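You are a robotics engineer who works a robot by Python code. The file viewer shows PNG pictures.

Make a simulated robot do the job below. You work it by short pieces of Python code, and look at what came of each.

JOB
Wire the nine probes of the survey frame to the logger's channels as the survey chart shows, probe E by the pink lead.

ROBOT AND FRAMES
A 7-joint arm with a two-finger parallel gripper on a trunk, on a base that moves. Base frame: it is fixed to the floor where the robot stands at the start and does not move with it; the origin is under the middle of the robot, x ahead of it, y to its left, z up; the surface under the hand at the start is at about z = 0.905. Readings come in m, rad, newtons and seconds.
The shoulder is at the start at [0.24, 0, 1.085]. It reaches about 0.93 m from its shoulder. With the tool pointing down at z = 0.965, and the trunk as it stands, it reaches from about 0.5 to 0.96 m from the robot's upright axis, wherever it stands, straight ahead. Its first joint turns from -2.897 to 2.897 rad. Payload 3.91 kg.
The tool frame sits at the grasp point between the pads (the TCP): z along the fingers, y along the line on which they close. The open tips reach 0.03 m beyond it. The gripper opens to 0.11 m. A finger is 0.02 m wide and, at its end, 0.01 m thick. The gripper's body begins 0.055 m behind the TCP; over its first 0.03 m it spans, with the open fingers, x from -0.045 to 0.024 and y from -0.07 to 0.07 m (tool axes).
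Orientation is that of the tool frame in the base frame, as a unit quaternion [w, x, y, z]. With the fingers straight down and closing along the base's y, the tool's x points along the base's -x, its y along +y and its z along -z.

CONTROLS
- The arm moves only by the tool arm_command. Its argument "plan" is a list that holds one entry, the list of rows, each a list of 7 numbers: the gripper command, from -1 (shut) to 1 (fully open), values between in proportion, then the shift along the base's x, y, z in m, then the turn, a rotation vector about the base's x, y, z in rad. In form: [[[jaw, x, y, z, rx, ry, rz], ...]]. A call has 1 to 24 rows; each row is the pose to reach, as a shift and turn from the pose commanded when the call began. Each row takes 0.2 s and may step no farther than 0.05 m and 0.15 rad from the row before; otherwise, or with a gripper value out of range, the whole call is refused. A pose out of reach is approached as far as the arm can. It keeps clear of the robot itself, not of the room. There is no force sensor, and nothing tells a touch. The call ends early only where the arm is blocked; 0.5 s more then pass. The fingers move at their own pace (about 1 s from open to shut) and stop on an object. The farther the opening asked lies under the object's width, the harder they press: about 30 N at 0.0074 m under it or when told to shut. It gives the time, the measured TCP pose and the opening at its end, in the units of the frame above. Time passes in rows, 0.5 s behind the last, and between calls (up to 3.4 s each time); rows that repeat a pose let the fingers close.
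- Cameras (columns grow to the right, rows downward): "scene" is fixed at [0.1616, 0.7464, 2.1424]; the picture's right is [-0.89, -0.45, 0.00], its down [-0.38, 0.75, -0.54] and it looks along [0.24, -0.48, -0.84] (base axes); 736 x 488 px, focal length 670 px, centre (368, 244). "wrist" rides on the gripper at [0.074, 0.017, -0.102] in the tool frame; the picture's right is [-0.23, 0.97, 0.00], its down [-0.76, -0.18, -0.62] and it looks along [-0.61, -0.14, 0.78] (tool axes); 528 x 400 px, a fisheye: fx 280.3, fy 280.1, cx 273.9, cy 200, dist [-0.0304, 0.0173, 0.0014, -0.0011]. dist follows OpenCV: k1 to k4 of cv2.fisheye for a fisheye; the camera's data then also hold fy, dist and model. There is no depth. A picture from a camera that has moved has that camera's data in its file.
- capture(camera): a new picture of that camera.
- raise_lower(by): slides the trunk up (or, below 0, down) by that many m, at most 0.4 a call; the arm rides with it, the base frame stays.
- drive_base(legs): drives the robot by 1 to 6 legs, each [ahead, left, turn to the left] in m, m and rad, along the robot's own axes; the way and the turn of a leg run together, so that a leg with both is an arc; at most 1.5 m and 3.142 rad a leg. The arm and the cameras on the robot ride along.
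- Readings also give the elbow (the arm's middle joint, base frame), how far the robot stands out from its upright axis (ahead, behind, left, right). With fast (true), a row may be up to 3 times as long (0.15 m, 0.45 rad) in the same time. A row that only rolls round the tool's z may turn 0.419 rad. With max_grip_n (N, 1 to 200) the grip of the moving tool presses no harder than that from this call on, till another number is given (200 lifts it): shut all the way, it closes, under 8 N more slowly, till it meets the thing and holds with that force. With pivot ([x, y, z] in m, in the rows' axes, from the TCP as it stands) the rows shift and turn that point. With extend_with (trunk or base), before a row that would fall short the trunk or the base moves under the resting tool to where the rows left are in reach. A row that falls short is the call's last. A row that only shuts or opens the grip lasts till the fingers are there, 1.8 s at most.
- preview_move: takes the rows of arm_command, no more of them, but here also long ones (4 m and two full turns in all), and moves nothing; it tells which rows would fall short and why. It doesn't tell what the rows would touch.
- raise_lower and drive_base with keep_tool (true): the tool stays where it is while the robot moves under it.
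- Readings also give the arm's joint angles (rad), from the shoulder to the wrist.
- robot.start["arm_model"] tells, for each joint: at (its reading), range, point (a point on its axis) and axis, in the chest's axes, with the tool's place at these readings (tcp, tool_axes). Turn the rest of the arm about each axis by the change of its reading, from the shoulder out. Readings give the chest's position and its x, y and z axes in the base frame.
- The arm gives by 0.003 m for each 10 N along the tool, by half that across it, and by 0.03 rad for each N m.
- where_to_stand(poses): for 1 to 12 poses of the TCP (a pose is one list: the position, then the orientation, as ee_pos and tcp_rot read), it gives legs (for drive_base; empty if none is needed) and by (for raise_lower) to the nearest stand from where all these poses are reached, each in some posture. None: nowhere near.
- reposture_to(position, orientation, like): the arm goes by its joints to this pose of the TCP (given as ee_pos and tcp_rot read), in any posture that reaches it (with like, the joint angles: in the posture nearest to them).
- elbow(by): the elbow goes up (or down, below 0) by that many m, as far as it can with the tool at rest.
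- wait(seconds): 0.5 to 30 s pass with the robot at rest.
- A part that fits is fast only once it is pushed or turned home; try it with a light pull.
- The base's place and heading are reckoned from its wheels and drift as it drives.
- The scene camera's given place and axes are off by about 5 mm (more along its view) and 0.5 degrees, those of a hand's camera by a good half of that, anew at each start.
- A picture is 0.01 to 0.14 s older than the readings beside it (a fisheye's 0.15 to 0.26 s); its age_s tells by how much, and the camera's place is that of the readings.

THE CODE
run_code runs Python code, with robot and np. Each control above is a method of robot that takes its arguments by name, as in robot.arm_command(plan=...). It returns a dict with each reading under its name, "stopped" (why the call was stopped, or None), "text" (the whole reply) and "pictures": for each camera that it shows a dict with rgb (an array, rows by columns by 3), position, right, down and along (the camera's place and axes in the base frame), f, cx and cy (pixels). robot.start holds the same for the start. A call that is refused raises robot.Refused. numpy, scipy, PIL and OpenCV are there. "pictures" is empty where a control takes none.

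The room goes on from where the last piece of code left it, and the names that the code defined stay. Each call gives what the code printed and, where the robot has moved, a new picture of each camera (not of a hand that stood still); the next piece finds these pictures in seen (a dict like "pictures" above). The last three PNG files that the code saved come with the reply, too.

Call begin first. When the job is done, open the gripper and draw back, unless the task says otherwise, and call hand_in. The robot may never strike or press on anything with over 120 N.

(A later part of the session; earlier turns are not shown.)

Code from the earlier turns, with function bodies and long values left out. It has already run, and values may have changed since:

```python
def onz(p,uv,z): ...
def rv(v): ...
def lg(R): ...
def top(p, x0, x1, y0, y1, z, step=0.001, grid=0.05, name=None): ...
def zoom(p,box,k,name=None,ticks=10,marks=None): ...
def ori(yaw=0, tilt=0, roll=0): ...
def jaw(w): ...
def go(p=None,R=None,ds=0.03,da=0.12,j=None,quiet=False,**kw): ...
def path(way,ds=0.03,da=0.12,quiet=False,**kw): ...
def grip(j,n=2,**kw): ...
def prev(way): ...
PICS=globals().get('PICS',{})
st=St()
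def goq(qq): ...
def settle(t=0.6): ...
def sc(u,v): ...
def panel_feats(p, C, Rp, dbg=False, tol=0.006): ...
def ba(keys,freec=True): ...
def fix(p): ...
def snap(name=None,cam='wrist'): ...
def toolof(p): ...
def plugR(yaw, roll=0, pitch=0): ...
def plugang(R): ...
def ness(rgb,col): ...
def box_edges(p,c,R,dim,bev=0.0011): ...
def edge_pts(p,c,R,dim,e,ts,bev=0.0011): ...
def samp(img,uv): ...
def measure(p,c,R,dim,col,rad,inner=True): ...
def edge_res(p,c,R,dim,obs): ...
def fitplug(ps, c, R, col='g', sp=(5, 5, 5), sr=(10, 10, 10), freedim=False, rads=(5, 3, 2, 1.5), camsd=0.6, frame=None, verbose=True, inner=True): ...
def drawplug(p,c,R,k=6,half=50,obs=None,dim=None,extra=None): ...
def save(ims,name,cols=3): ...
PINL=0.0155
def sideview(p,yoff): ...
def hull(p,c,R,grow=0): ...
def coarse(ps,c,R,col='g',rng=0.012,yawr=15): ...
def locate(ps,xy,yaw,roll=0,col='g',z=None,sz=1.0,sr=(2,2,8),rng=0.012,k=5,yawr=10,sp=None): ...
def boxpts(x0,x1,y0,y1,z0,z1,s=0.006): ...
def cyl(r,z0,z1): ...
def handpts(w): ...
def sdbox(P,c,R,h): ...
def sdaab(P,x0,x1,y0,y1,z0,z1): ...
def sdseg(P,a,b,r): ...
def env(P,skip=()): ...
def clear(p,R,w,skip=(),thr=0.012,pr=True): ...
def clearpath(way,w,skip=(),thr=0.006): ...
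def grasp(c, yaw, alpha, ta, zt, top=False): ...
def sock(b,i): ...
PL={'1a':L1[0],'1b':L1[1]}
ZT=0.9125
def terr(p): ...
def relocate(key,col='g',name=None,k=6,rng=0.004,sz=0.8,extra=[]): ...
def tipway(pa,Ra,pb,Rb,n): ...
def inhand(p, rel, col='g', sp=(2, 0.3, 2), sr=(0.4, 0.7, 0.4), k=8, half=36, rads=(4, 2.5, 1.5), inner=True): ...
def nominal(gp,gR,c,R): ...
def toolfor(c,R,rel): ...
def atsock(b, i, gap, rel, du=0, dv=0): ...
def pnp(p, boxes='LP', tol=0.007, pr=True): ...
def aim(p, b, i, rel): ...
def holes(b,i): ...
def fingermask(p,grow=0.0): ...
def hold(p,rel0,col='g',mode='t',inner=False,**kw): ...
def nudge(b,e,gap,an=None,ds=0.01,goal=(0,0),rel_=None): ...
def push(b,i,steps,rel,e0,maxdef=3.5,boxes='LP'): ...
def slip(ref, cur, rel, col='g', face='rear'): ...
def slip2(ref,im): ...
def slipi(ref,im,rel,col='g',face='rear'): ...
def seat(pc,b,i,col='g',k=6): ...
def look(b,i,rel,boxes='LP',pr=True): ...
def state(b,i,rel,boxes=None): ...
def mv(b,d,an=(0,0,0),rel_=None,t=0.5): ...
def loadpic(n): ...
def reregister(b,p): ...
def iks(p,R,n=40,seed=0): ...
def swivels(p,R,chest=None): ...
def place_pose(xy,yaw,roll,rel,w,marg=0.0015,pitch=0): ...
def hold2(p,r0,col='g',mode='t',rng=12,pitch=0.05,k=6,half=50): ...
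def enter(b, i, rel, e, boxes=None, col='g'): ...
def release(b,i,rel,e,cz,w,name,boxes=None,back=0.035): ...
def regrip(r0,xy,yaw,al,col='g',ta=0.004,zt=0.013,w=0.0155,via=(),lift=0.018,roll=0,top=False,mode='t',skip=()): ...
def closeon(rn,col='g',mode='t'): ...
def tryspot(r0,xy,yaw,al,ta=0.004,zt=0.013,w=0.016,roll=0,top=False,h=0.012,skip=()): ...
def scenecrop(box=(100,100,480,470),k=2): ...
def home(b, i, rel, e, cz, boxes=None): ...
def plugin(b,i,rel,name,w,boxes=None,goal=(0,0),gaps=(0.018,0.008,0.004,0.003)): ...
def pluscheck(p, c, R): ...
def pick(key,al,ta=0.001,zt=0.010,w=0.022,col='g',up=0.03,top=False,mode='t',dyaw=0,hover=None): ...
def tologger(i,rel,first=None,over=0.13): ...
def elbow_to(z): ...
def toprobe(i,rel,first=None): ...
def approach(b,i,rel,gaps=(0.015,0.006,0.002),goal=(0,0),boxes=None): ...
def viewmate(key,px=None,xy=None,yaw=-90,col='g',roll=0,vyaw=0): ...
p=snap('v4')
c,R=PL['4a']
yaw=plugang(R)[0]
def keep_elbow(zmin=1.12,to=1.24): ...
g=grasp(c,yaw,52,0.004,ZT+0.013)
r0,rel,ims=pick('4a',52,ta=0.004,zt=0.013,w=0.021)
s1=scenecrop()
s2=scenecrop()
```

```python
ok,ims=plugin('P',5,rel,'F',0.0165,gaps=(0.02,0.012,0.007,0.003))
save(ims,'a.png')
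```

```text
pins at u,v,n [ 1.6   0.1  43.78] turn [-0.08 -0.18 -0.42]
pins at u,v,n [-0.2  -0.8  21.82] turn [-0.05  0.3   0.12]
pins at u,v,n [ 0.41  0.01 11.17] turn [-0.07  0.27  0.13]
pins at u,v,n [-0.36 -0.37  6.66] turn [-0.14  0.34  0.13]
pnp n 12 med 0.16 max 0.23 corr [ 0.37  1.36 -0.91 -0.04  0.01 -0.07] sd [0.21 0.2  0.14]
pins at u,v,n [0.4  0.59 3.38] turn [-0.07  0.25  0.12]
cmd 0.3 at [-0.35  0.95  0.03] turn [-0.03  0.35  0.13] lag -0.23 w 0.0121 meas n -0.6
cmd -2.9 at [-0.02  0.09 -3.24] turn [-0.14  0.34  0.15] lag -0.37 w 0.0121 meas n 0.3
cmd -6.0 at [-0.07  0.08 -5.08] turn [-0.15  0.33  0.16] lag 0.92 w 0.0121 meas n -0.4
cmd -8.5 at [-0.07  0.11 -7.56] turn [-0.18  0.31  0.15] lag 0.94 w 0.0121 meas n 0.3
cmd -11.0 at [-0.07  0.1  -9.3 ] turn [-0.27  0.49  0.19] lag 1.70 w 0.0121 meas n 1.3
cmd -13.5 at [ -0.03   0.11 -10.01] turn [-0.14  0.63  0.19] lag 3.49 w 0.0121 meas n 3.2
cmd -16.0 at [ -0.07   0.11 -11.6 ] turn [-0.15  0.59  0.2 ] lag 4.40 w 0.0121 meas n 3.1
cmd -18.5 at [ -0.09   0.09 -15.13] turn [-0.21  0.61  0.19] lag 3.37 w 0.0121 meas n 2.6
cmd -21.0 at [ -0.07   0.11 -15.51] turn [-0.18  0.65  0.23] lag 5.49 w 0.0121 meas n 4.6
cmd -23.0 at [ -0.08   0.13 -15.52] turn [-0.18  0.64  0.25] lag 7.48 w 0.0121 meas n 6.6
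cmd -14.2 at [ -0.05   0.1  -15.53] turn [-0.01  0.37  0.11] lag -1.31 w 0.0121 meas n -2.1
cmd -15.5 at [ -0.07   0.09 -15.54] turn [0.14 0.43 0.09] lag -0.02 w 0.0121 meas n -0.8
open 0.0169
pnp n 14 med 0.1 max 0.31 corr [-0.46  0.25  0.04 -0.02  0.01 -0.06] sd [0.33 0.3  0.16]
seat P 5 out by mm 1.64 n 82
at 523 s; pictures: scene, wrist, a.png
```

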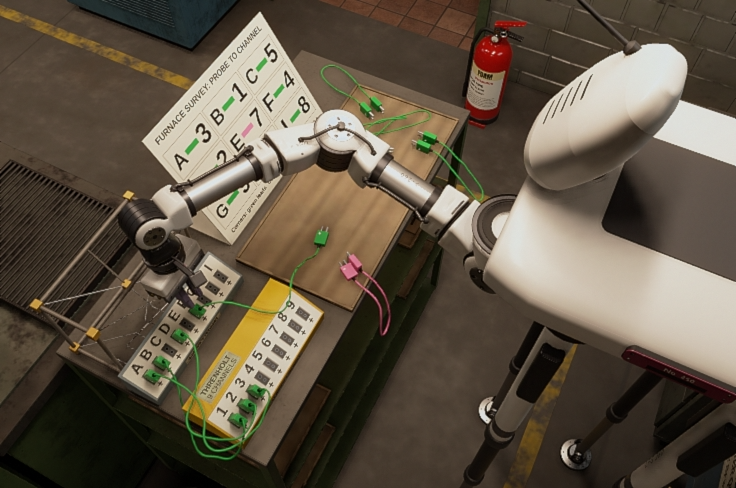

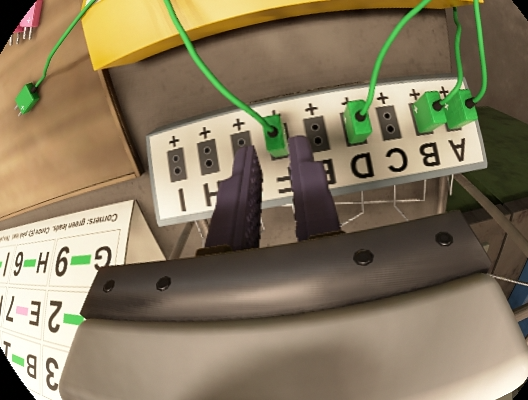

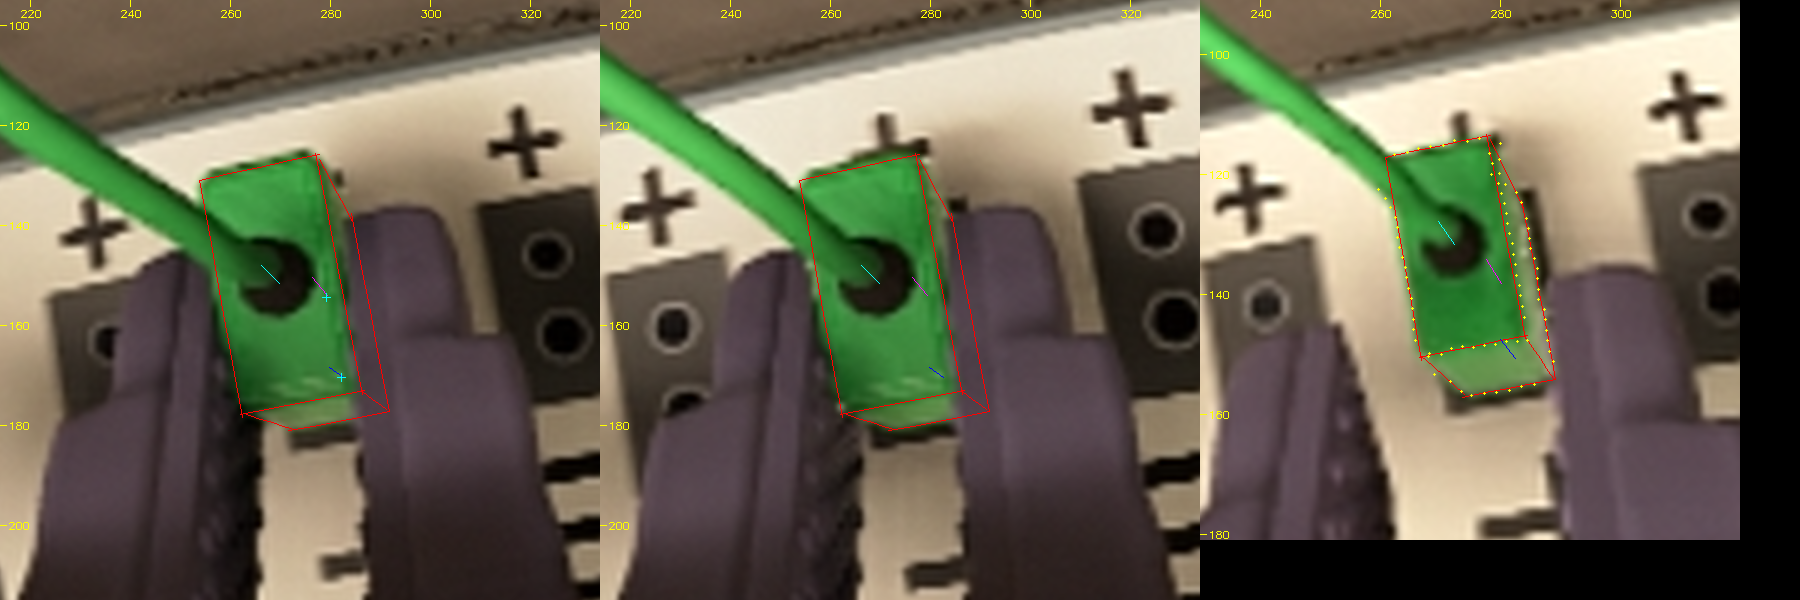

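```python
xy=onz(seen['scene'],[[321,238]],ZT+0.008)[0][:2]; print(xy)
go(st.cp+[-0.01,0,0.05],quiet=True); go([0.64,0.2,1.10],ori(0,0),quiet=True); keep_elbow(1.2)
im=viewmate('4b',xy=xy,yaw=-80,roll=-90); save(im,'a.png')
```

```text
[0.6114 0.0847]
plug [0.6061 0.0775 0.9202] yaw,roll,pitch [-78.7 -90.1  -4.7] n [116] med 0.1 sd [0.11 0.27 0.49 0.71 0.65 0.38]
plus: thin side 73 thick side 184 (view 61 deg) FLIPPED?
at 527 s; pictures: scene, wrist, a.png
```

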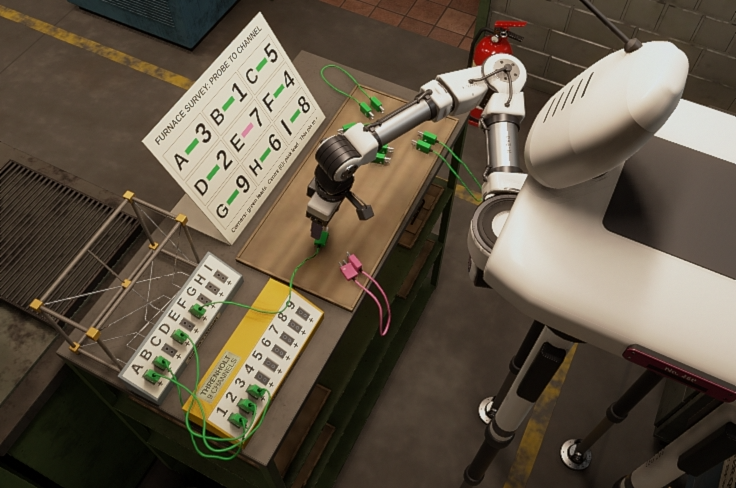

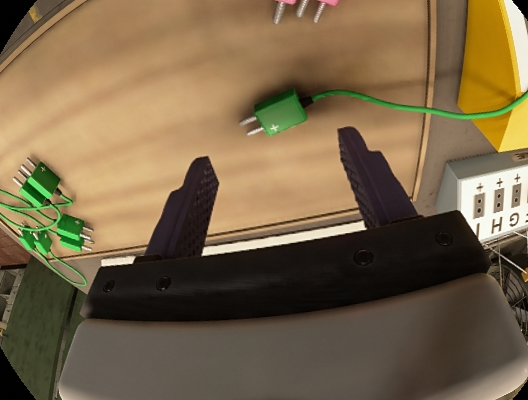

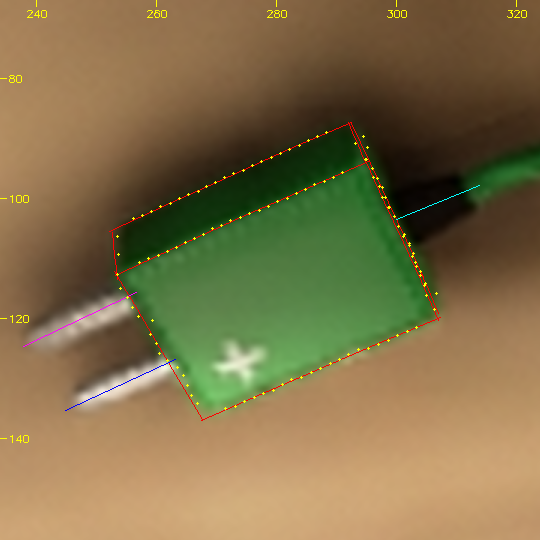

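```python
c,R,im=locate([PICS['mate']],PL['4b'][0][:2],-79,90,sr=(2,2,5)); PL['4b']=(c,R); pluscheck(PICS['mate'],c,R)
for al,ta,zt in ((54,-0.006,0.010),(54,-0.009,0.010),(58,-0.006,0.010)):
  for tp_ in (False,True):
    rr=nominal(*grasp([0,0],0,al,ta,zt,tp_),[0,0,0.006],plugR(0,90))
    g=atsock('L',3,-PINL,rr); print(al,ta,'top' if tp_ else 'behind',end=' '); clear(*g,0.024,thr=0.03)
swivels(*atsock('L',3,-PINL,nominal(*grasp([0,0],0,54,-0.006,0.01),[0,0,0.006],plugR(0,90))))
rv0=nominal(*grasp([0,0],0,0,0.0,0.0065,True),[0,0,0.006],plugR(0,90))
for yaw in (-80,-110,-130):
    g=place_pose([0.60,0.07],yaw,90-56,rv0,0.029); print(yaw,g[1][:,2].round(2),end=' '); clear(*g,0.029,skip=['4b'],thr=0.03); swivels(*g)
```

```text
plug [0.6063 0.0775 0.9197] yaw,roll,pitch [-78.5  90.   -4.1] n [115] med 0.11 sd [0.1  0.25 0.45 0.67 0.64 0.38]
plus: thin side 185 thick side 73 (view 61 deg) OK
54 -0.006 behind clear [(1.0, 'finger', 'ch3'), (16.2, 'finger', 'logger'), (20.8, 'body', 'ch1'), (23.9, 'finger', 'ch2')]
54 -0.006 top clear [(1.0, 'finger', 'ch3'), (16.2, 'finger', 'logger'), (23.9, 'finger', 'ch2')]
54 -0.009 behind clear [(2.0, 'finger', 'ch3'), (19.2, 'finger', 'logger'), (23.8, 'body', 'ch1'), (25.5, 'finger', 'ch2')]
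54 -0.009 top clear [(2.0, 'finger', 'ch3'), (19.2, 'finger', 'logger'), (25.5, 'finger', 'ch2')]
58 -0.006 behind clear [(1.8, 'finger', 'ch3'), (16.8, 'finger', 'logger'), (26.8, 'body', 'ch1'), (26.9, 'finger', 'ch2')]
58 -0.006 top clear [(1.8, 'finger', 'ch3'), (16.8, 'finger', 'logger'), (26.9, 'finger', 'ch2')]
[-0.67  2.33 -2.5   1.74  2.12 -1.53  0.39] margin -0.17 [0.43 0.28 1.36]
[-0.51  2.22 -2.25  1.74  1.98 -1.69  0.47] margin -0.05 [0.48 0.26 1.33]
[-0.38  2.03 -2.    1.74  1.82 -1.89  0.54] margin 0.12 [0.52 0.24 1.28]
[-0.3   1.78 -1.75  1.74  1.61 -2.15  0.59] margin -0.14 [0.55 0.23 1.2 ]
[-0.28  1.49 -1.5   1.74  1.34 -2.44  0.55] margin -0.43 [0.56 0.22 1.11]
[-0.34  1.22 -1.25  1.74  0.92 -2.69  0.33] margin -0.69 [0.54 0.23 1.02]
[-0.45  1.   -1.    1.74  0.22 -2.82 -0.21] margin -0.82 [0.5  0.25 0.96]
[-0.6   0.86 -0.75  1.74 -0.49 -2.8  -0.79] margin -0.79 [0.45 0.27 0.92]
plug above tray 8.1 finger 1.5
-80 [-0.82 -0.14 -0.56] clear [(1.5, 'finger', 'tray'), (7.5, 'finger', 'table'), (9.0, 'wrist', 'chart'), (16.3, 'body', 'tray'), (22.3, 'body', 'table'), (28.1, 'body', 'rim')]
[ 0.4   2.09 -2.5   1.52  2.67 -1.77 -1.3 ] margin 0.07 [ 0.54 -0.02  1.29]
[ 0.55  1.97 -2.25  1.52  2.52 -1.86 -1.14] margin 0.14 [ 0.53 -0.06  1.25]
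[ 0.66  1.79 -2.    1.52  2.36 -2.   -0.98] margin 0.01 [ 0.53 -0.1   1.2 ]
[ 0.73  1.57 -1.75  1.52  2.21 -2.17 -0.81] margin -0.16 [ 0.52 -0.12  1.13]
[ 0.74  1.34 -1.5   1.52  2.06 -2.37 -0.64] margin -0.37 [ 0.51 -0.12  1.05]
[ 0.69  1.12 -1.25  1.52 -1.19 -3.71  2.65] margin -1.70 [ 0.5  -0.1   0.99]
[ 0.6   0.95 -1.    1.52 -4.42 -2.75 -0.35] margin -1.55 [ 0.49 -0.06  0.94]
[ 0.47  0.82 -0.75  1.52 -1.3  -3.38  2.93] margin -1.37 [ 0.49 -0.02  0.91]
plug above tray 8.1 finger 1.5
-110 [-0.78  0.28 -0.56] clear [(1.5, 'finger', 'tray'), (7.5, 'finger', 'table'), (16.3, 'body', 'tray'), (17.3, 'wrist', 'chart'), (22.3, 'body', 'table'), (29.1, 'body', 'rim')]
[ 0.58  2.09 -2.5   1.53  2.94 -1.66 -1.07] margin -0.07 [ 0.51 -0.07  1.29]
[ 0.73  1.97 -2.25  1.53  2.77 -1.71 -0.9 ] margin 0.09 [ 0.5  -0.12  1.25]
[ 0.84  1.8  -2.    1.53  2.59 -1.8  -0.71] margin 0.21 [ 0.49 -0.15  1.2 ]
[ 0.91  1.57 -1.75  1.53  2.4  -1.94 -0.51] margin 0.07 [ 0.47 -0.17  1.13]
[ 0.92  1.33 -1.5   1.53  2.23 -2.12 -0.33] margin -0.11 [ 0.47 -0.17  1.05]
[ 0.88  1.11 -1.25  1.53  2.09 -2.3  -0.18] margin -0.30 [ 0.46 -0.14  0.99]
[ 0.78  0.94 -1.    1.53  1.99 -2.48 -0.05] margin -0.47 [ 0.46 -0.1   0.94]
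[ 0.65  0.82 -0.75  1.53 -1.23 -3.66 -3.09] margin -1.65 [ 0.46 -0.06  0.91]
plug above tray 8.1 finger 1.5
-130 [-0.64  0.53 -0.56] clear [(1.5, 'finger', 'tray'), (7.5, 'finger', 'table'), (16.3, 'body', 'tray'), (22.3, 'body', 'table')]
[ 0.72  2.13 -2.5   1.62  3.11 -1.5  -0.94] margin -0.24 [ 0.48 -0.11  1.3 ]
[ 0.87  2.   -2.25  1.62  2.92 -1.53 -0.76] margin -0.06 [ 0.46 -0.15  1.26]
[ 1.    1.82 -2.    1.62  2.71 -1.6  -0.55] margin 0.15 [ 0.45 -0.19  1.21]
[ 1.07  1.58 -1.75  1.62  2.49 -1.73 -0.33] margin 0.28 [ 0.43 -0.21  1.13]
[ 1.09  1.31 -1.5   1.62  2.29 -1.91 -0.13] margin 0.10 [ 0.42 -0.2   1.05]
[ 1.04  1.08 -1.25  1.62  2.12 -2.11  0.02] margin -0.10 [ 0.42 -0.17  0.97]
[ 0.93  0.89 -1.    1.62  2.   -2.29  0.14] margin -0.28 [ 0.42 -0.13  0.92]
[ 0.79  0.77 -0.75  1.62  1.9  -2.44  0.23] margin -0.43 [ 0.43 -0.09  0.89]
at 527 s; pictures: none, as the robot has not moved
```

```python
path([([0.60,0.08,1.02],ori(a,0)) for a in (30,100)],quiet=True); keep_elbow(1.2,1.25)
r0,rel,ims=pick('4b',0,ta=0.0,zt=0.0055,w=0.04,top=True,mode='w')
g=place_pose([0.60,0.06],-108,90-61,r0,0.029); clear(*g,0.029,skip=['4b'],thr=0.02)
way=[(st.cp+[0,0,0.03],st.cR),(g[0]+[0,0,0.03],g[1]),g]; print(prev(way)); clearpath(way,0.024,skip=['4b'])
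save(ims,'a.png')
```

```text
elbow [0.392, -0.2126, 1.2461] None q [ 1.17  1.86 -1.45  2.21  1.87 -1.49 -0.7 ]
plug [0.6094 0.0783 0.9196] yaw,roll,pitch [-77.   91.6   0.6] n [123] med 0.14 sd [0.18 0.06 0.37 0.49 0.62 0.25]
clear [(5.5, 'finger', 'tray')]
t 535.1 p [0.6111 0.0774 0.9472] perr [ 2.9389 -1.0163 -0.8   ] rerr [ 0.    0.   -0.13] w 0.0397 q [ 1.14  1.77 -1.62  2.22  1.7  -1.41 -0.73] elb [0.405, -0.2145, 1.2055] stop None
width 0.0239
in hand: shift a,w,t [ 1.06 -0.04 -1.3 ] turn [-0.   -0.01  0.  ] n 78 med 0.18 c [-1.9 -0.  28.2]
   total shift [-1.94 -0.04 -1.3 ]
plug above tray 9.6 finger 1.5
clear [(-2.6, 'wrist', 'chart'), (1.5, 'finger', 'tray'), (7.5, 'finger', 'table'), (8.2, 'body', 'tray'), (14.2, 'body', 'table')]
every row is in reach
path clear {('wrist', 'chart'): -2.6, ('finger', 'tray'): 3.7}
at 537 s; pictures: scene, wrist, a.png
```

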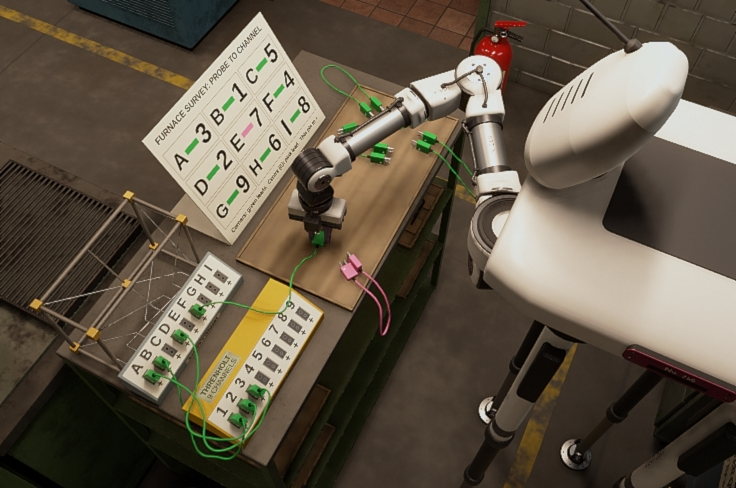

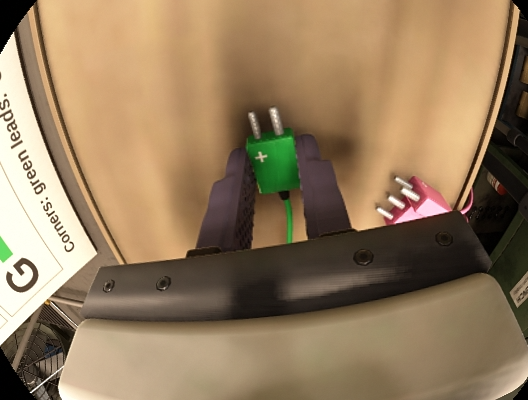

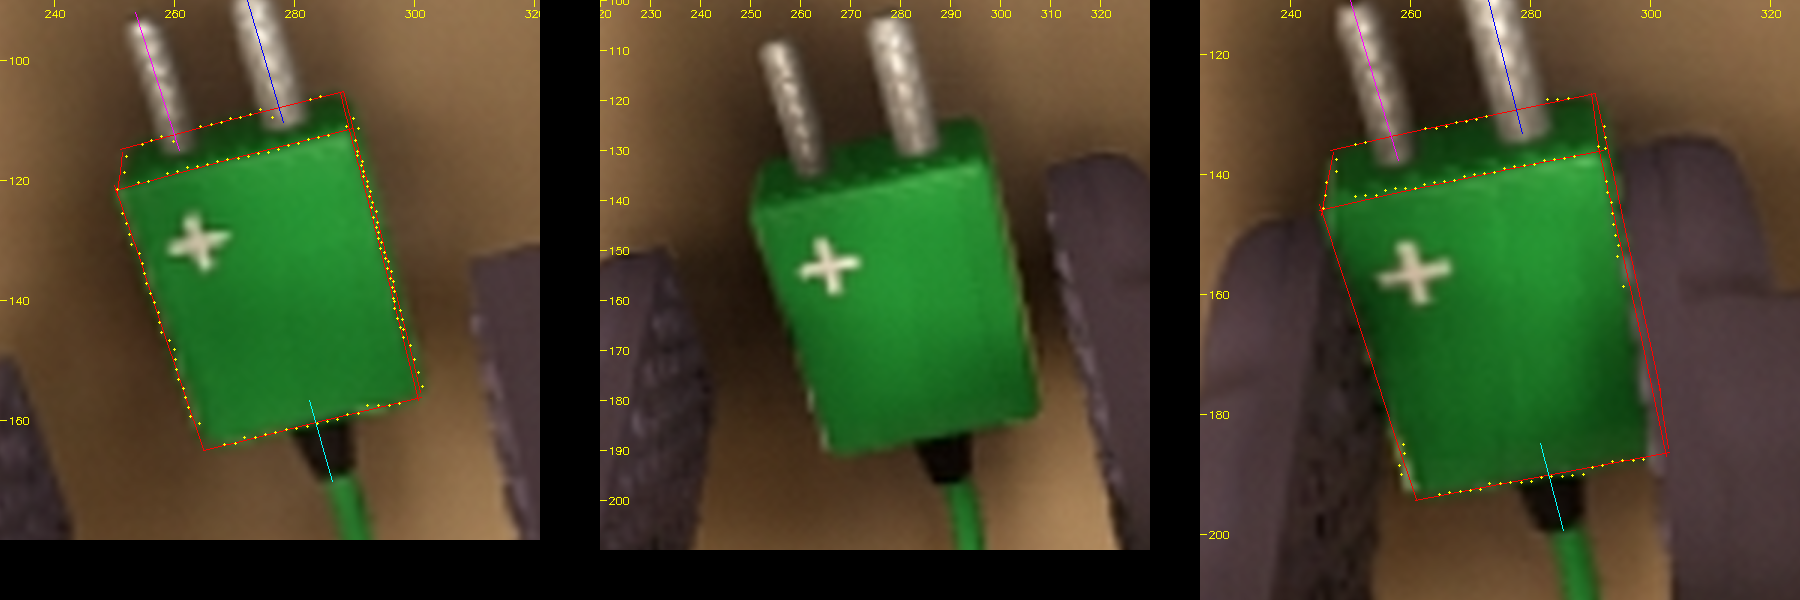

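```python
g=place_pose([0.56,0.045],-115,90-61,r0,0.029); cl=clear(*g,0.029,skip=['4b'],thr=0.05)
way=[(st.cp+[0,0,0.03],st.cR),(g[0]+[0,0,0.03],g[1]),g]; t=prev(way); print(t); clearpath(way,0.024,skip=['4b'])
assert 'every row' in t and min(d for d,a,b in cl if b=='chart')>25
path(way[:2],ds=0.015,da=0.1); go(g[0]+[0,0,0.008],ds=0.01,quiet=True); go(g[0]+[0,0,0.0005],ds=0.004); settle(); pA=snap()
print(grip(jaw(0.029),2)); settle(); pB=snap()
save([zoom(q_,(210,60,340,210),4) for q_ in (pA,pB)],'a.png',4)
```

```text
plug above tray 9.6 finger 1.5
clear [(1.5, 'finger', 'tray'), (7.5, 'finger', 'table'), (8.2, 'body', 'tray'), (14.2, 'body', 'table'), (39.8, 'finger', 'pa'), (40.1, 'wrist', 'chart'), (49.3, 'body', 'rim')]
every row is in reach
path clear {('finger', 'tray'): 3.7}
t 540.7 p [0.5861 0.0329 0.9806] perr [ 2.7161 -1.1959  0.6275] rerr [-0.17  0.41 -0.05] w 0.0239 q [ 1.04  1.68 -1.81  1.64  2.58 -1.92 -0.51] elb [0.4371, -0.2036, 1.1647] stop None
t 542.7 p [0.5875 0.034  0.9524] perr [ 4.1161 -0.0959  1.9275] rerr [-0.31  0.26  0.1 ] w 0.0239 q [ 1.03  1.63 -1.85  1.62  2.51 -1.89 -0.53] elb [0.4405, -0.2039, 1.1498] stop None
0.0289
at 545 s; pictures: scene, wrist, a.png
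```

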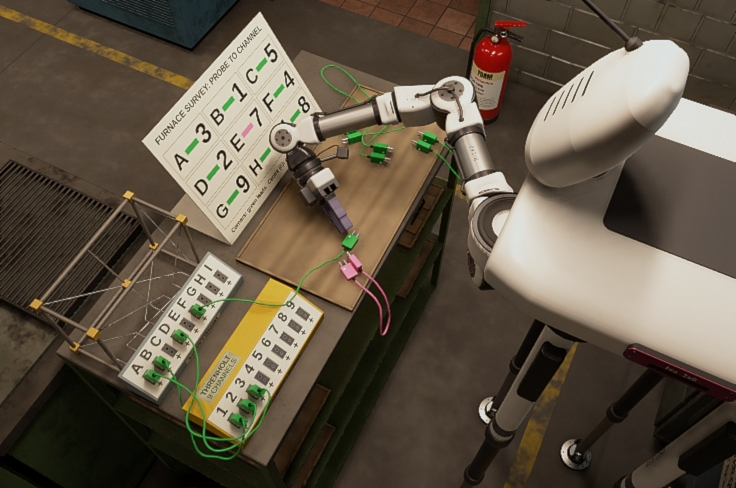

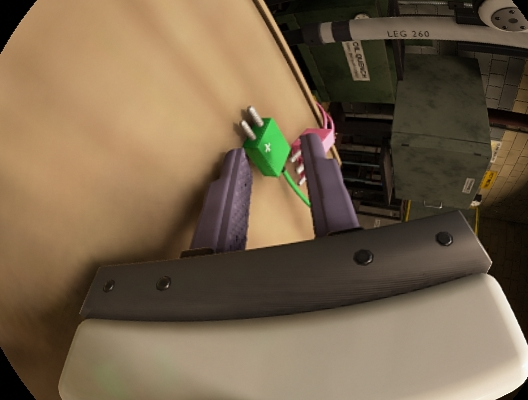

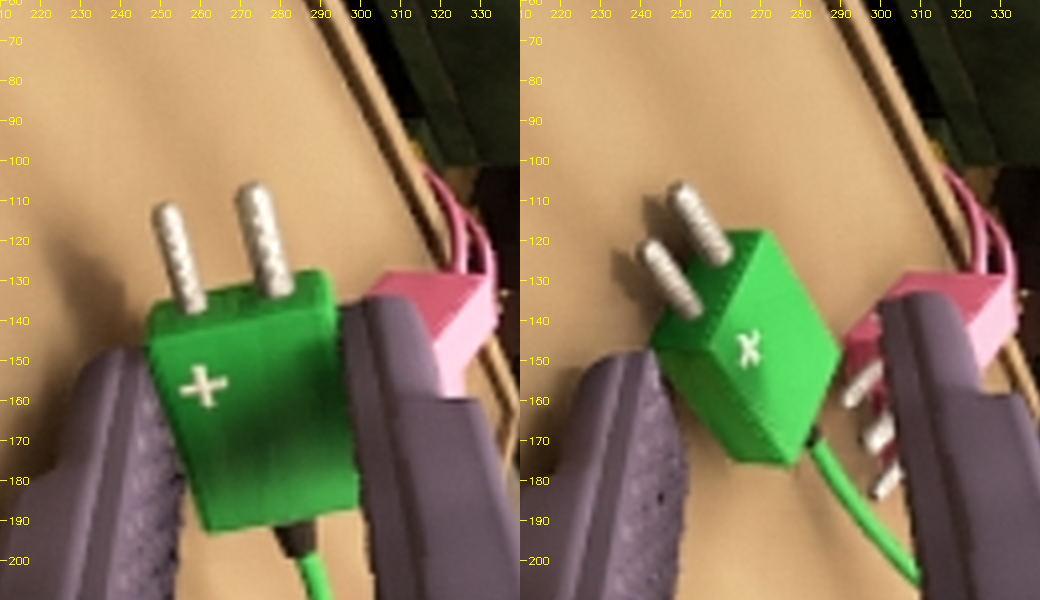

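```python
go(st.cp-st.cR[:,2]*0.03+[0,0,0.03],ds=0.012,quiet=True)
path([([0.58,0.05,1.02],ori(70,0)),([0.57,0.06,1.02],ori(0,0))],quiet=True); keep_elbow(1.2,1.25)
im=viewmate('4b',px=[350,242],yaw=-105,roll=90); save(im,'a.png')
c,R=PL['4b']; yaw=plugang(R)[0]
g=grasp(c,yaw,0,0,ZT+0.003); print(prev([(g[0]+[0,0,0.04],ori(yaw/2,0)),g])); clear(*g,0.036,skip=['4b'])
rv0=nominal(*grasp([0,0],0,0,0.0,0.003),[0,0,0.006],plugR(0,90))
for xy,yw,al in (([0.66,0.05],-50,54),([0.68,0.05],-45,54),([0.65,0.03],-60,54),([0.68,0.07],-35,54)): tryspot(rv0,xy,yw,al,ta=-0.007,zt=0.0105,w=0.028,roll=90,h=0.006,skip=['4b'])
```

```text
plug [0.5479 0.0584 0.9215] yaw,roll,pitch [-93.7  90.3  -1.8] n [100] med 0.08 sd [0.1  0.26 0.43 0.69 0.95 0.48]
plus: thin side 226 thick side 74 (view 59 deg) OK
every row is in reach
clear [(3.0, 'finger', 'tray'), (9.0, 'finger', 'table')]
[0.66, 0.05] -50 54 every row is in reach clear [(2.4, 'finger', 'tray'), (4.8, 'cam', 'rim'), (8.4, 'finger', 'table'), (9.5, 'cam', 'tray')]
[0.68, 0.05] -45 54 every row is in reach clear [(2.4, 'finger', 'tray'), (8.0, 'cam', 'rim'), (8.4, 'finger', 'table'), (9.5, 'cam', 'tray')]
[0.65, 0.03] -60 54 every row is in reach clear [(2.4, 'finger', 'tray'), (6.2, 'cam', 'rim'), (8.4, 'finger', 'table'), (9.5, 'cam', 'tray')]
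[0.68, 0.07] -35 54 every row is in reach clear [(2.4, 'finger', 'tray'), (8.1, 'cam', 'rim'), (8.4, 'finger', 'table'), (9.5, 'cam', 'tray')]
at 552 s; pictures: scene, wrist, a.png
```

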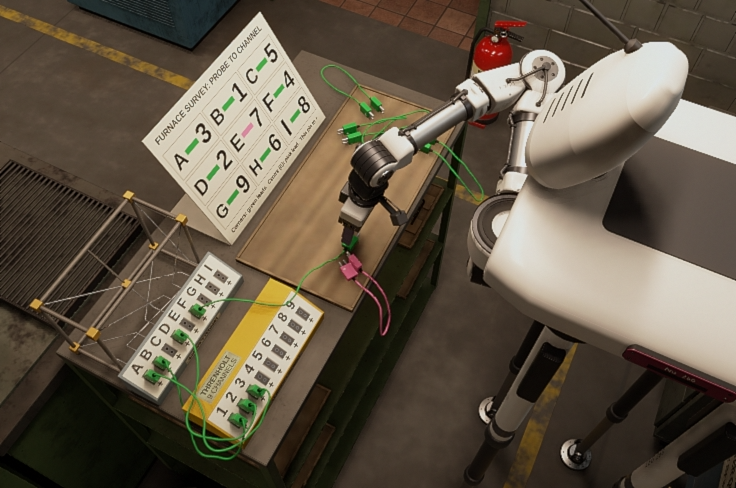

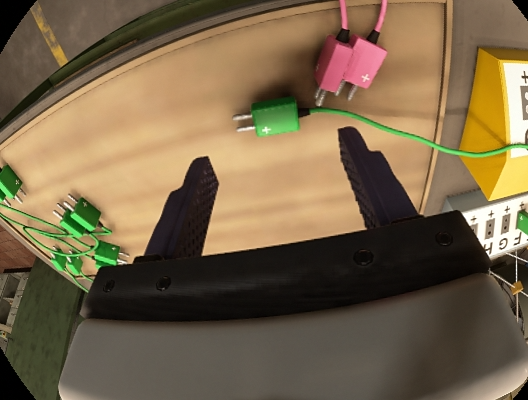

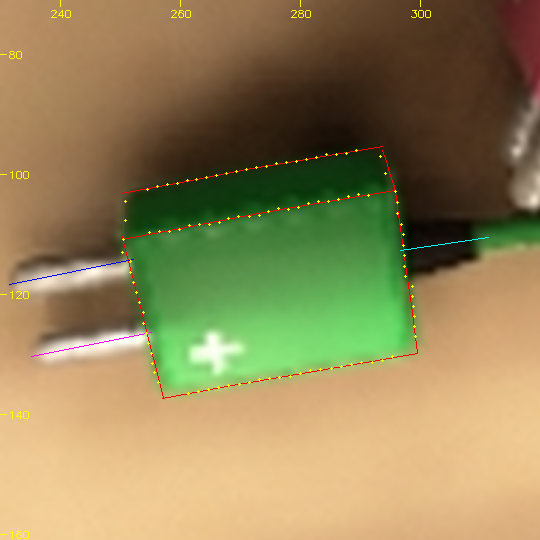

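```python
go([0.555,0.06,1.0],ori(-50,0),quiet=True)
r0,rel,ims=pick('4b',0,ta=-0.001,zt=0.003,w=0.036,mode='w',dyaw=3)
PL.pop('4b')
rn,ims2=regrip((rel[0],r0[1]) if False else r0,[0.675,0.05],-48,54,ta=-0.0055,zt=0.0098,w=0.0275,roll=90,mode='w',lift=0.012)
p=snap(); r_,im=hold2(p,rn,mode='w')
save(ims[2:]+ims2+[im],'a.png',4)
```

```text
plug [0.5476 0.0594 0.9188] yaw,roll,pitch [-92.1  95.   -2.1] n [129] med 0.27 sd [0.18 0.06 0.38 0.69 0.65 0.27]
clear [(3.0, 'finger', 'tray')]
t 558.1 p [0.5492 0.0603 0.9456] perr [2.8318 0.3524 0.1   ] rerr [-0.08 -0.24 -0.29] w 0.0357 q [ 1.3   1.89 -1.64  2.41  1.73 -1.29  2.64] elb [0.3552, -0.2322, 1.2415] stop None
width 0.0241
in hand: shift a,w,t [-0.86 -0.11 -1.22] turn [0.01 0.01 0.02] n 75 med 0.19 c [-0.1  0.1 25.8]
   total shift [-0.86 -0.11 -1.22]
clear [(1.7, 'finger', 'tray'), (5.8, 'cam', 'rim'), (7.7, 'finger', 'table'), (8.8, 'cam', 'tray')]
t 567.9 p [0.6564 0.0703 0.9398] perr [ 1.3204 -1.8238 -0.1336] rerr [0.46 0.05 0.12] w 0.0278 q [ 0.75  1.88 -1.95  2.35  0.92 -1.81  2.46] elb [0.4996, -0.124, 1.2337] stop None
in hand: shift a,w,t [-3.66 -0.21 -0.17] turn [0.   0.03 0.01] n 91 med 0.25 c [-0.5  0.2 36.9]
   total shift [ 0.34 -0.21 -0.17]
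at 568 s; pictures: scene, wrist
```

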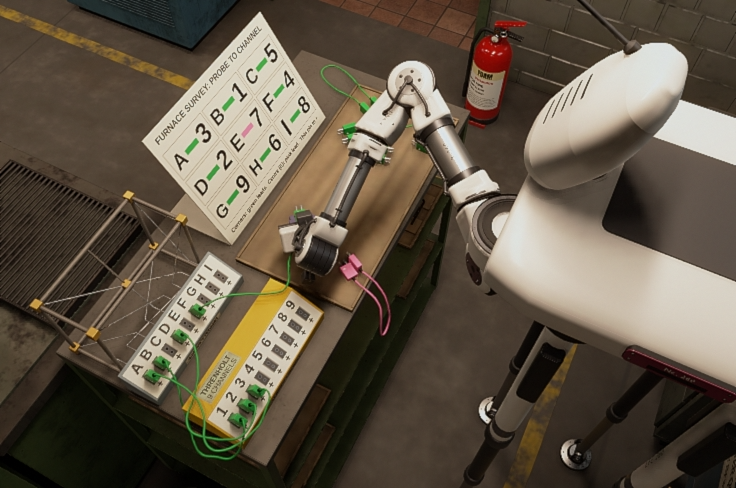

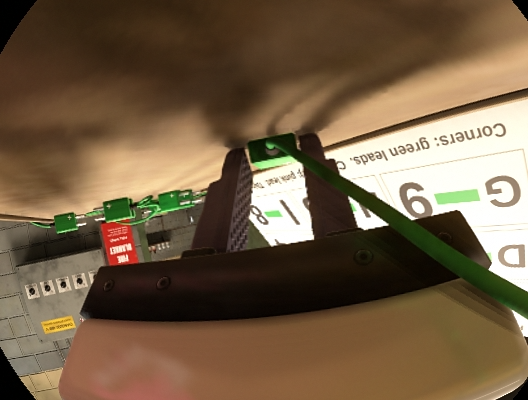

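```python
rel,im2=closeon(rn,mode='w')
go(st.cp+[0,0,0.045],ds=0.012); settle(); p=snap(); r2,im3=hold2(p,rn,mode='w')
save([ims2[1],im,im2,im3],'a.png',2)
```

```text
width 0.0244
in hand: shift a,w,t [-4.55 -0.01 -0.6 ] turn [-0.    0.02  0.  ] n 66 med 0.3 c [ 0.3  0.  35.1]
   total shift [-1.55 -0.01 -0.6 ]
t 571.1 p [0.6583 0.0727 0.9862] perr [3.2204 0.5762 1.2664] rerr [ 0.03 -0.04  0.08] w 0.0244 q [ 0.79  1.94 -1.83  2.37  1.02 -1.83  2.4 ] elb [0.4857, -0.1293, 1.257] stop None
in hand: shift a,w,t [-3.77 -0.04 -0.31] turn [-0.    0.02  0.  ] n 76 med 0.21 c [ 0.6  0.  35.1]
   total shift [-1.77 -0.04 -0.31]
at 572 s; pictures: scene, wrist, a.png
```

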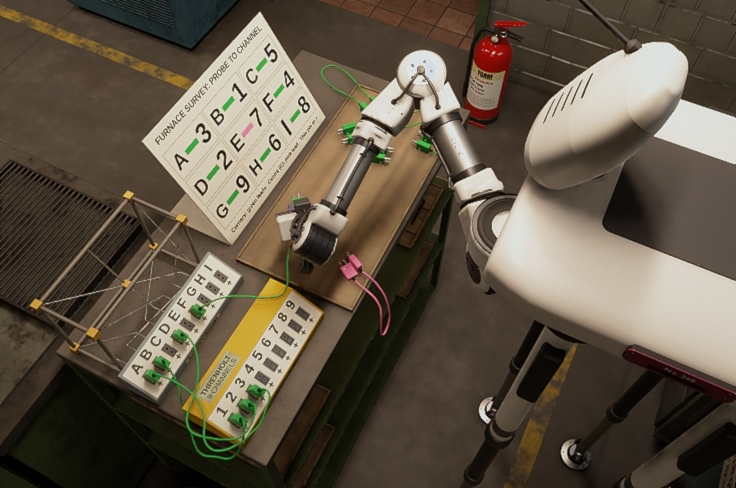

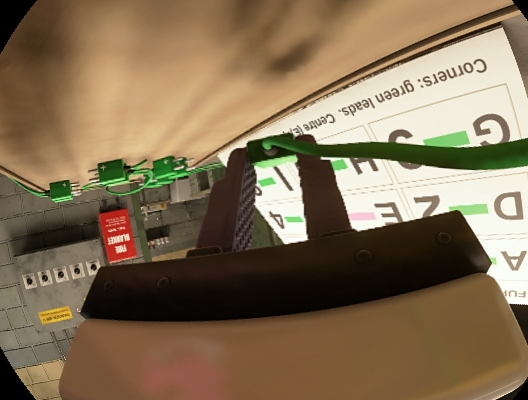

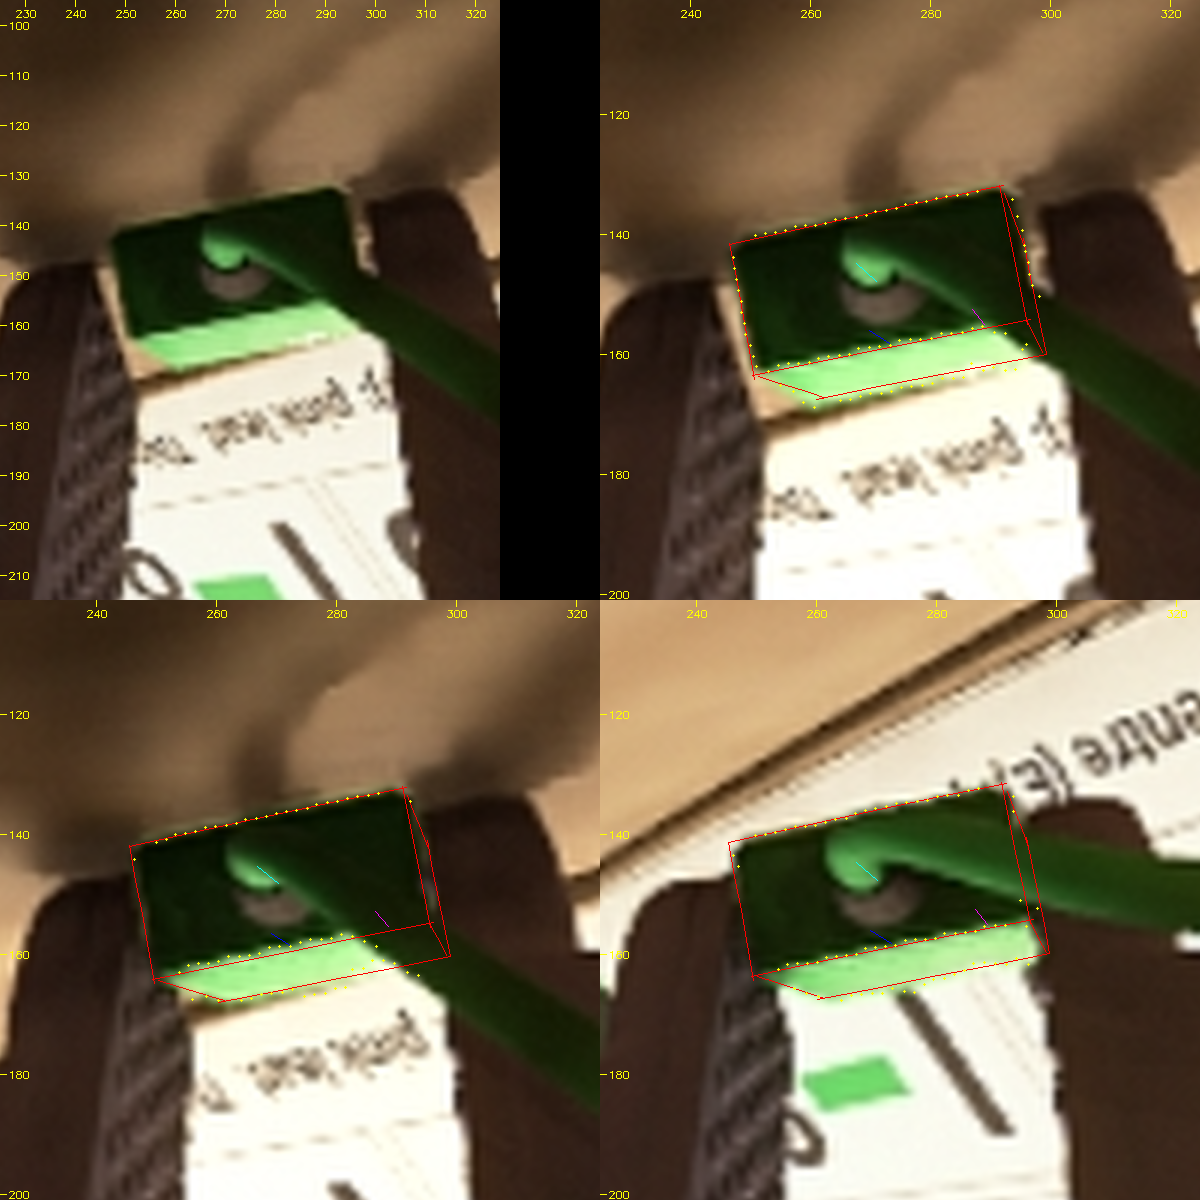

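```python
rel=(rn[0]+rn[1]@[-0.0006,0,-0.00035],rn[1])
pre=atsock('L',3,0.05,rel); print(pre[1][:,2],pre[1][:,0])
way=[([0.63,0.18,1.09],ori(-50,15)),([0.57,0.38,1.12],ori(-40,0)),([0.55,0.57,1.12],ori(10,0)),([0.52,0.50,1.10],rv(0.5*lg(pre[1]@ori(60,0).T))@ori(60,0)),pre]
print(prev(way+[atsock('L',3,-0.025,rel)])); clearpath(way,0.024); clear(*atsock('L',3,-PINL,rel),0.024,thr=0.03)
path(way[:3],ds=0.02); keep_elbow(1.25,1.29); print(prev(way[3:]+[atsock('L',3,-0.025,rel)]))
```

```text
[ 0.4002 -0.5919 -0.6997] [-0.302  -0.806   0.5091]
every row is in reach
path clear {}
clear [(-0.0, 'finger', 'ch3'), (15.1, 'finger', 'logger'), (19.7, 'body', 'ch1'), (23.8, 'finger', 'ch2')]
t 578.3 p [0.5535 0.5692 1.12  ] perr [ 3.5 -0.8  0. ] rerr [ 0.12 -0.1  -0.24] w 0.0244 q [-0.28  1.83 -1.39  1.34  1.78 -1.8   1.49] elb [0.5501, 0.2146, 1.2329] stop None
elbow [0.5283, 0.2083, 1.295] None q [-0.27  2.04 -1.65  1.33  2.04 -1.61  1.42]
every row is in reach
at 579 s; pictures: scene, wrist
```

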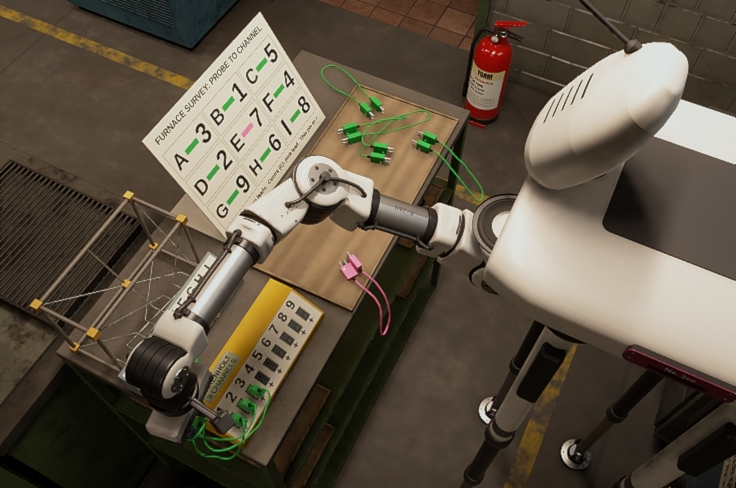

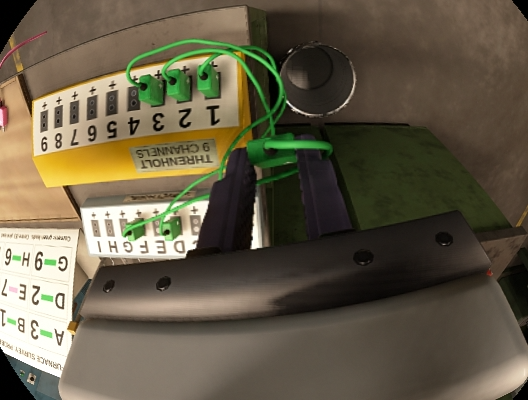

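```python
import inspect
print(st.cp,st.p,st.w)
path(way[3:],ds=0.02); settle()
pc,e,an=look('L',3,rel,'L')
print(e,an)
```

```text
[0.55 0.57 1.12] [0.5525 0.5687 1.1205] 0.0244
t 582.7 p [0.4909 0.439  1.0503] perr [ 2.4658 -0.977   2.2847] rerr [-0.2  -0.05 -0.55] w 0.0244 q [-0.35  2.07 -1.85  1.78  1.89 -2.02  0.58] elb [0.5144, 0.2323, 1.2998] stop None
pnp n 13 med 0.14 max 0.24 corr [-0.67  0.62 -0.94 -0.05  0.07 -0.11] sd [0.46 0.31 0.51]
pins at u,v,n [ 2.46 -0.33 50.42] turn [-0.42  0.01 -0.42]
[ 2.4636 -0.3302 50.4226] [-0.4153  0.0134 -0.4196]
at 583 s; pictures: scene, wrist
```

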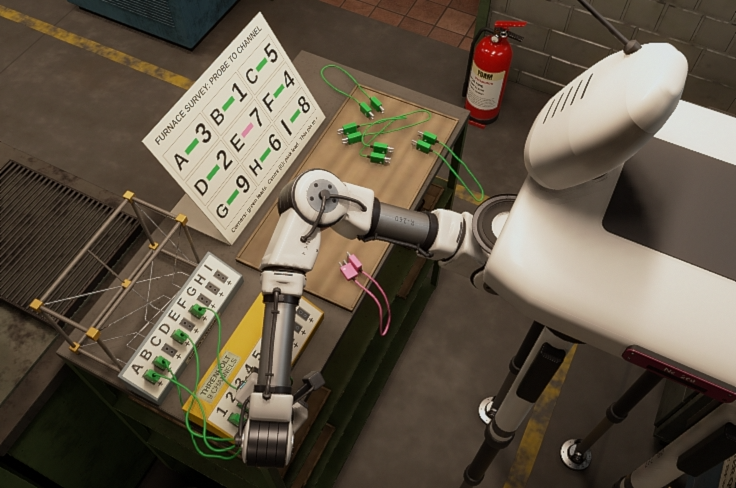

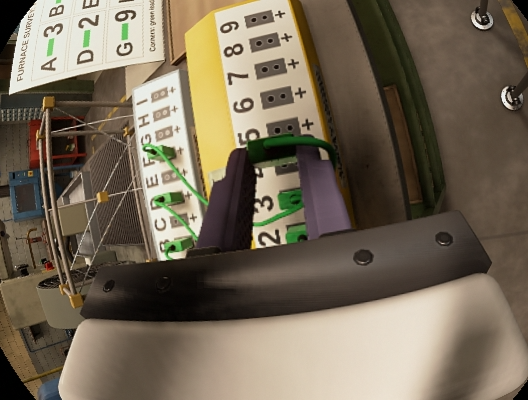

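```python
p=snap()
a=zoom(p,(190,90,370,260),5)
s=robot.capture(camera='scene')['pictures']['scene']
b_=zoom(s,(120,280,340,480),4)
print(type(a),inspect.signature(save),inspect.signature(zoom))
save([a,b_],'a.png') if False else None
```

```text
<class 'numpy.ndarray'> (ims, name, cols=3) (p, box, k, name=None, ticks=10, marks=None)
at 583 s; pictures: none, as the robot has not moved
```

```python
from PIL import Image
Image.fromarray(a).save('a.png'); Image.fromarray(b_).save('b.png')
```

```text
at 583 s; pictures: a.png, b.png
```

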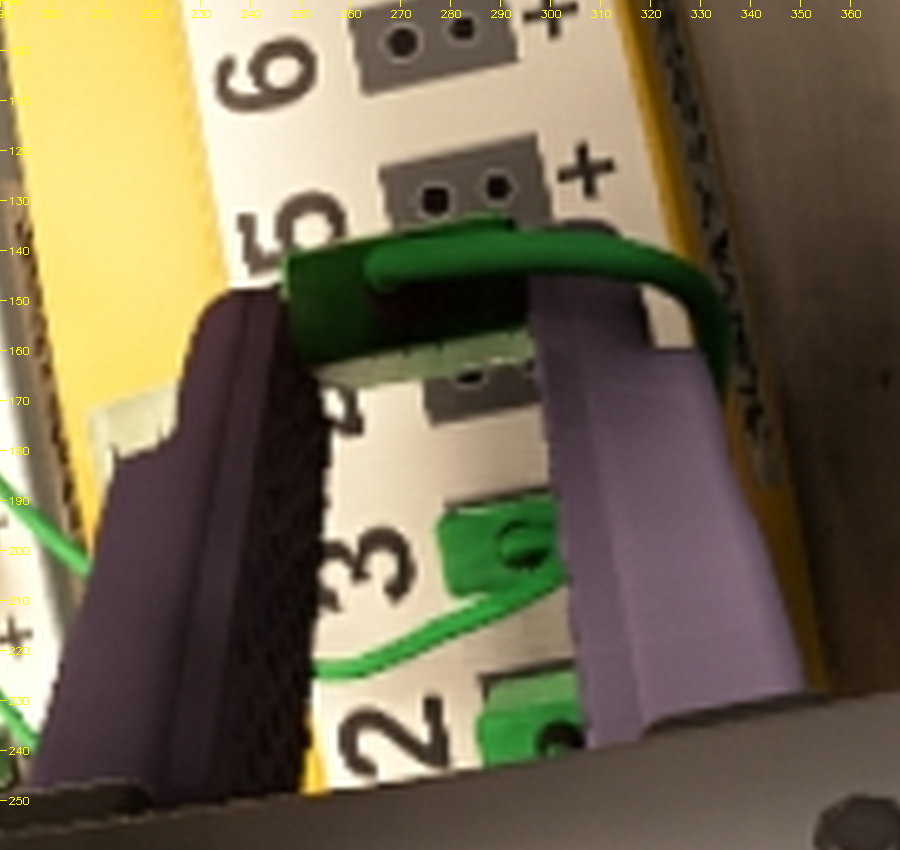

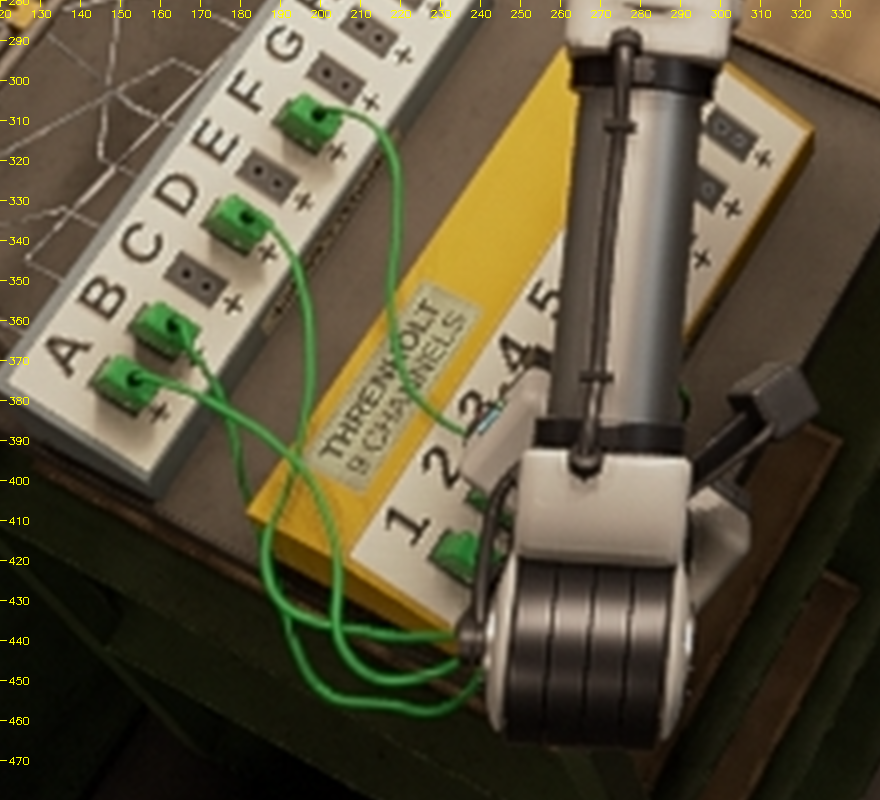

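```python
pc,e=approach('L',3,rel,gaps=(0.03,0.02,0.012,0.007,0.003),goal=(0,0),boxes='L')
tp,tR=toolof(pc); im=drawplug(pc,tp+tR@rel[0],tR@rel[1],5,60,extra=holes('L',3))
Image.fromarray(im).save('a.png')
print(st.p-st.cp)
```

```text
pins at u,v,n [ 2.45 -0.3  50.53] turn [-0.4   0.01 -0.41]
pins at u,v,n [-0.23 -0.18 29.23] turn [0.06 0.08 0.34]
pins at u,v,n [-0.08 -0.79 20.14] turn [0.07 0.08 0.4 ]
pins at u,v,n [-0.32  0.09 11.76] turn [0.06 0.05 0.42]
pins at u,v,n [-0.38  0.18  7.35] turn [0.08 0.06 0.4 ]
pnp n 11 med 0.12 max 0.33 corr [-1.46  0.66  0.63 -0.1   0.12 -0.09] sd [0.42 0.19 0.53]
pins at u,v,n [-0.62  0.1   2.58] turn [0.01 0.08 0.43]
[ 0.0021 -0.0009 -0.0002]
at 590 s; pictures: scene, wrist, a.png
```

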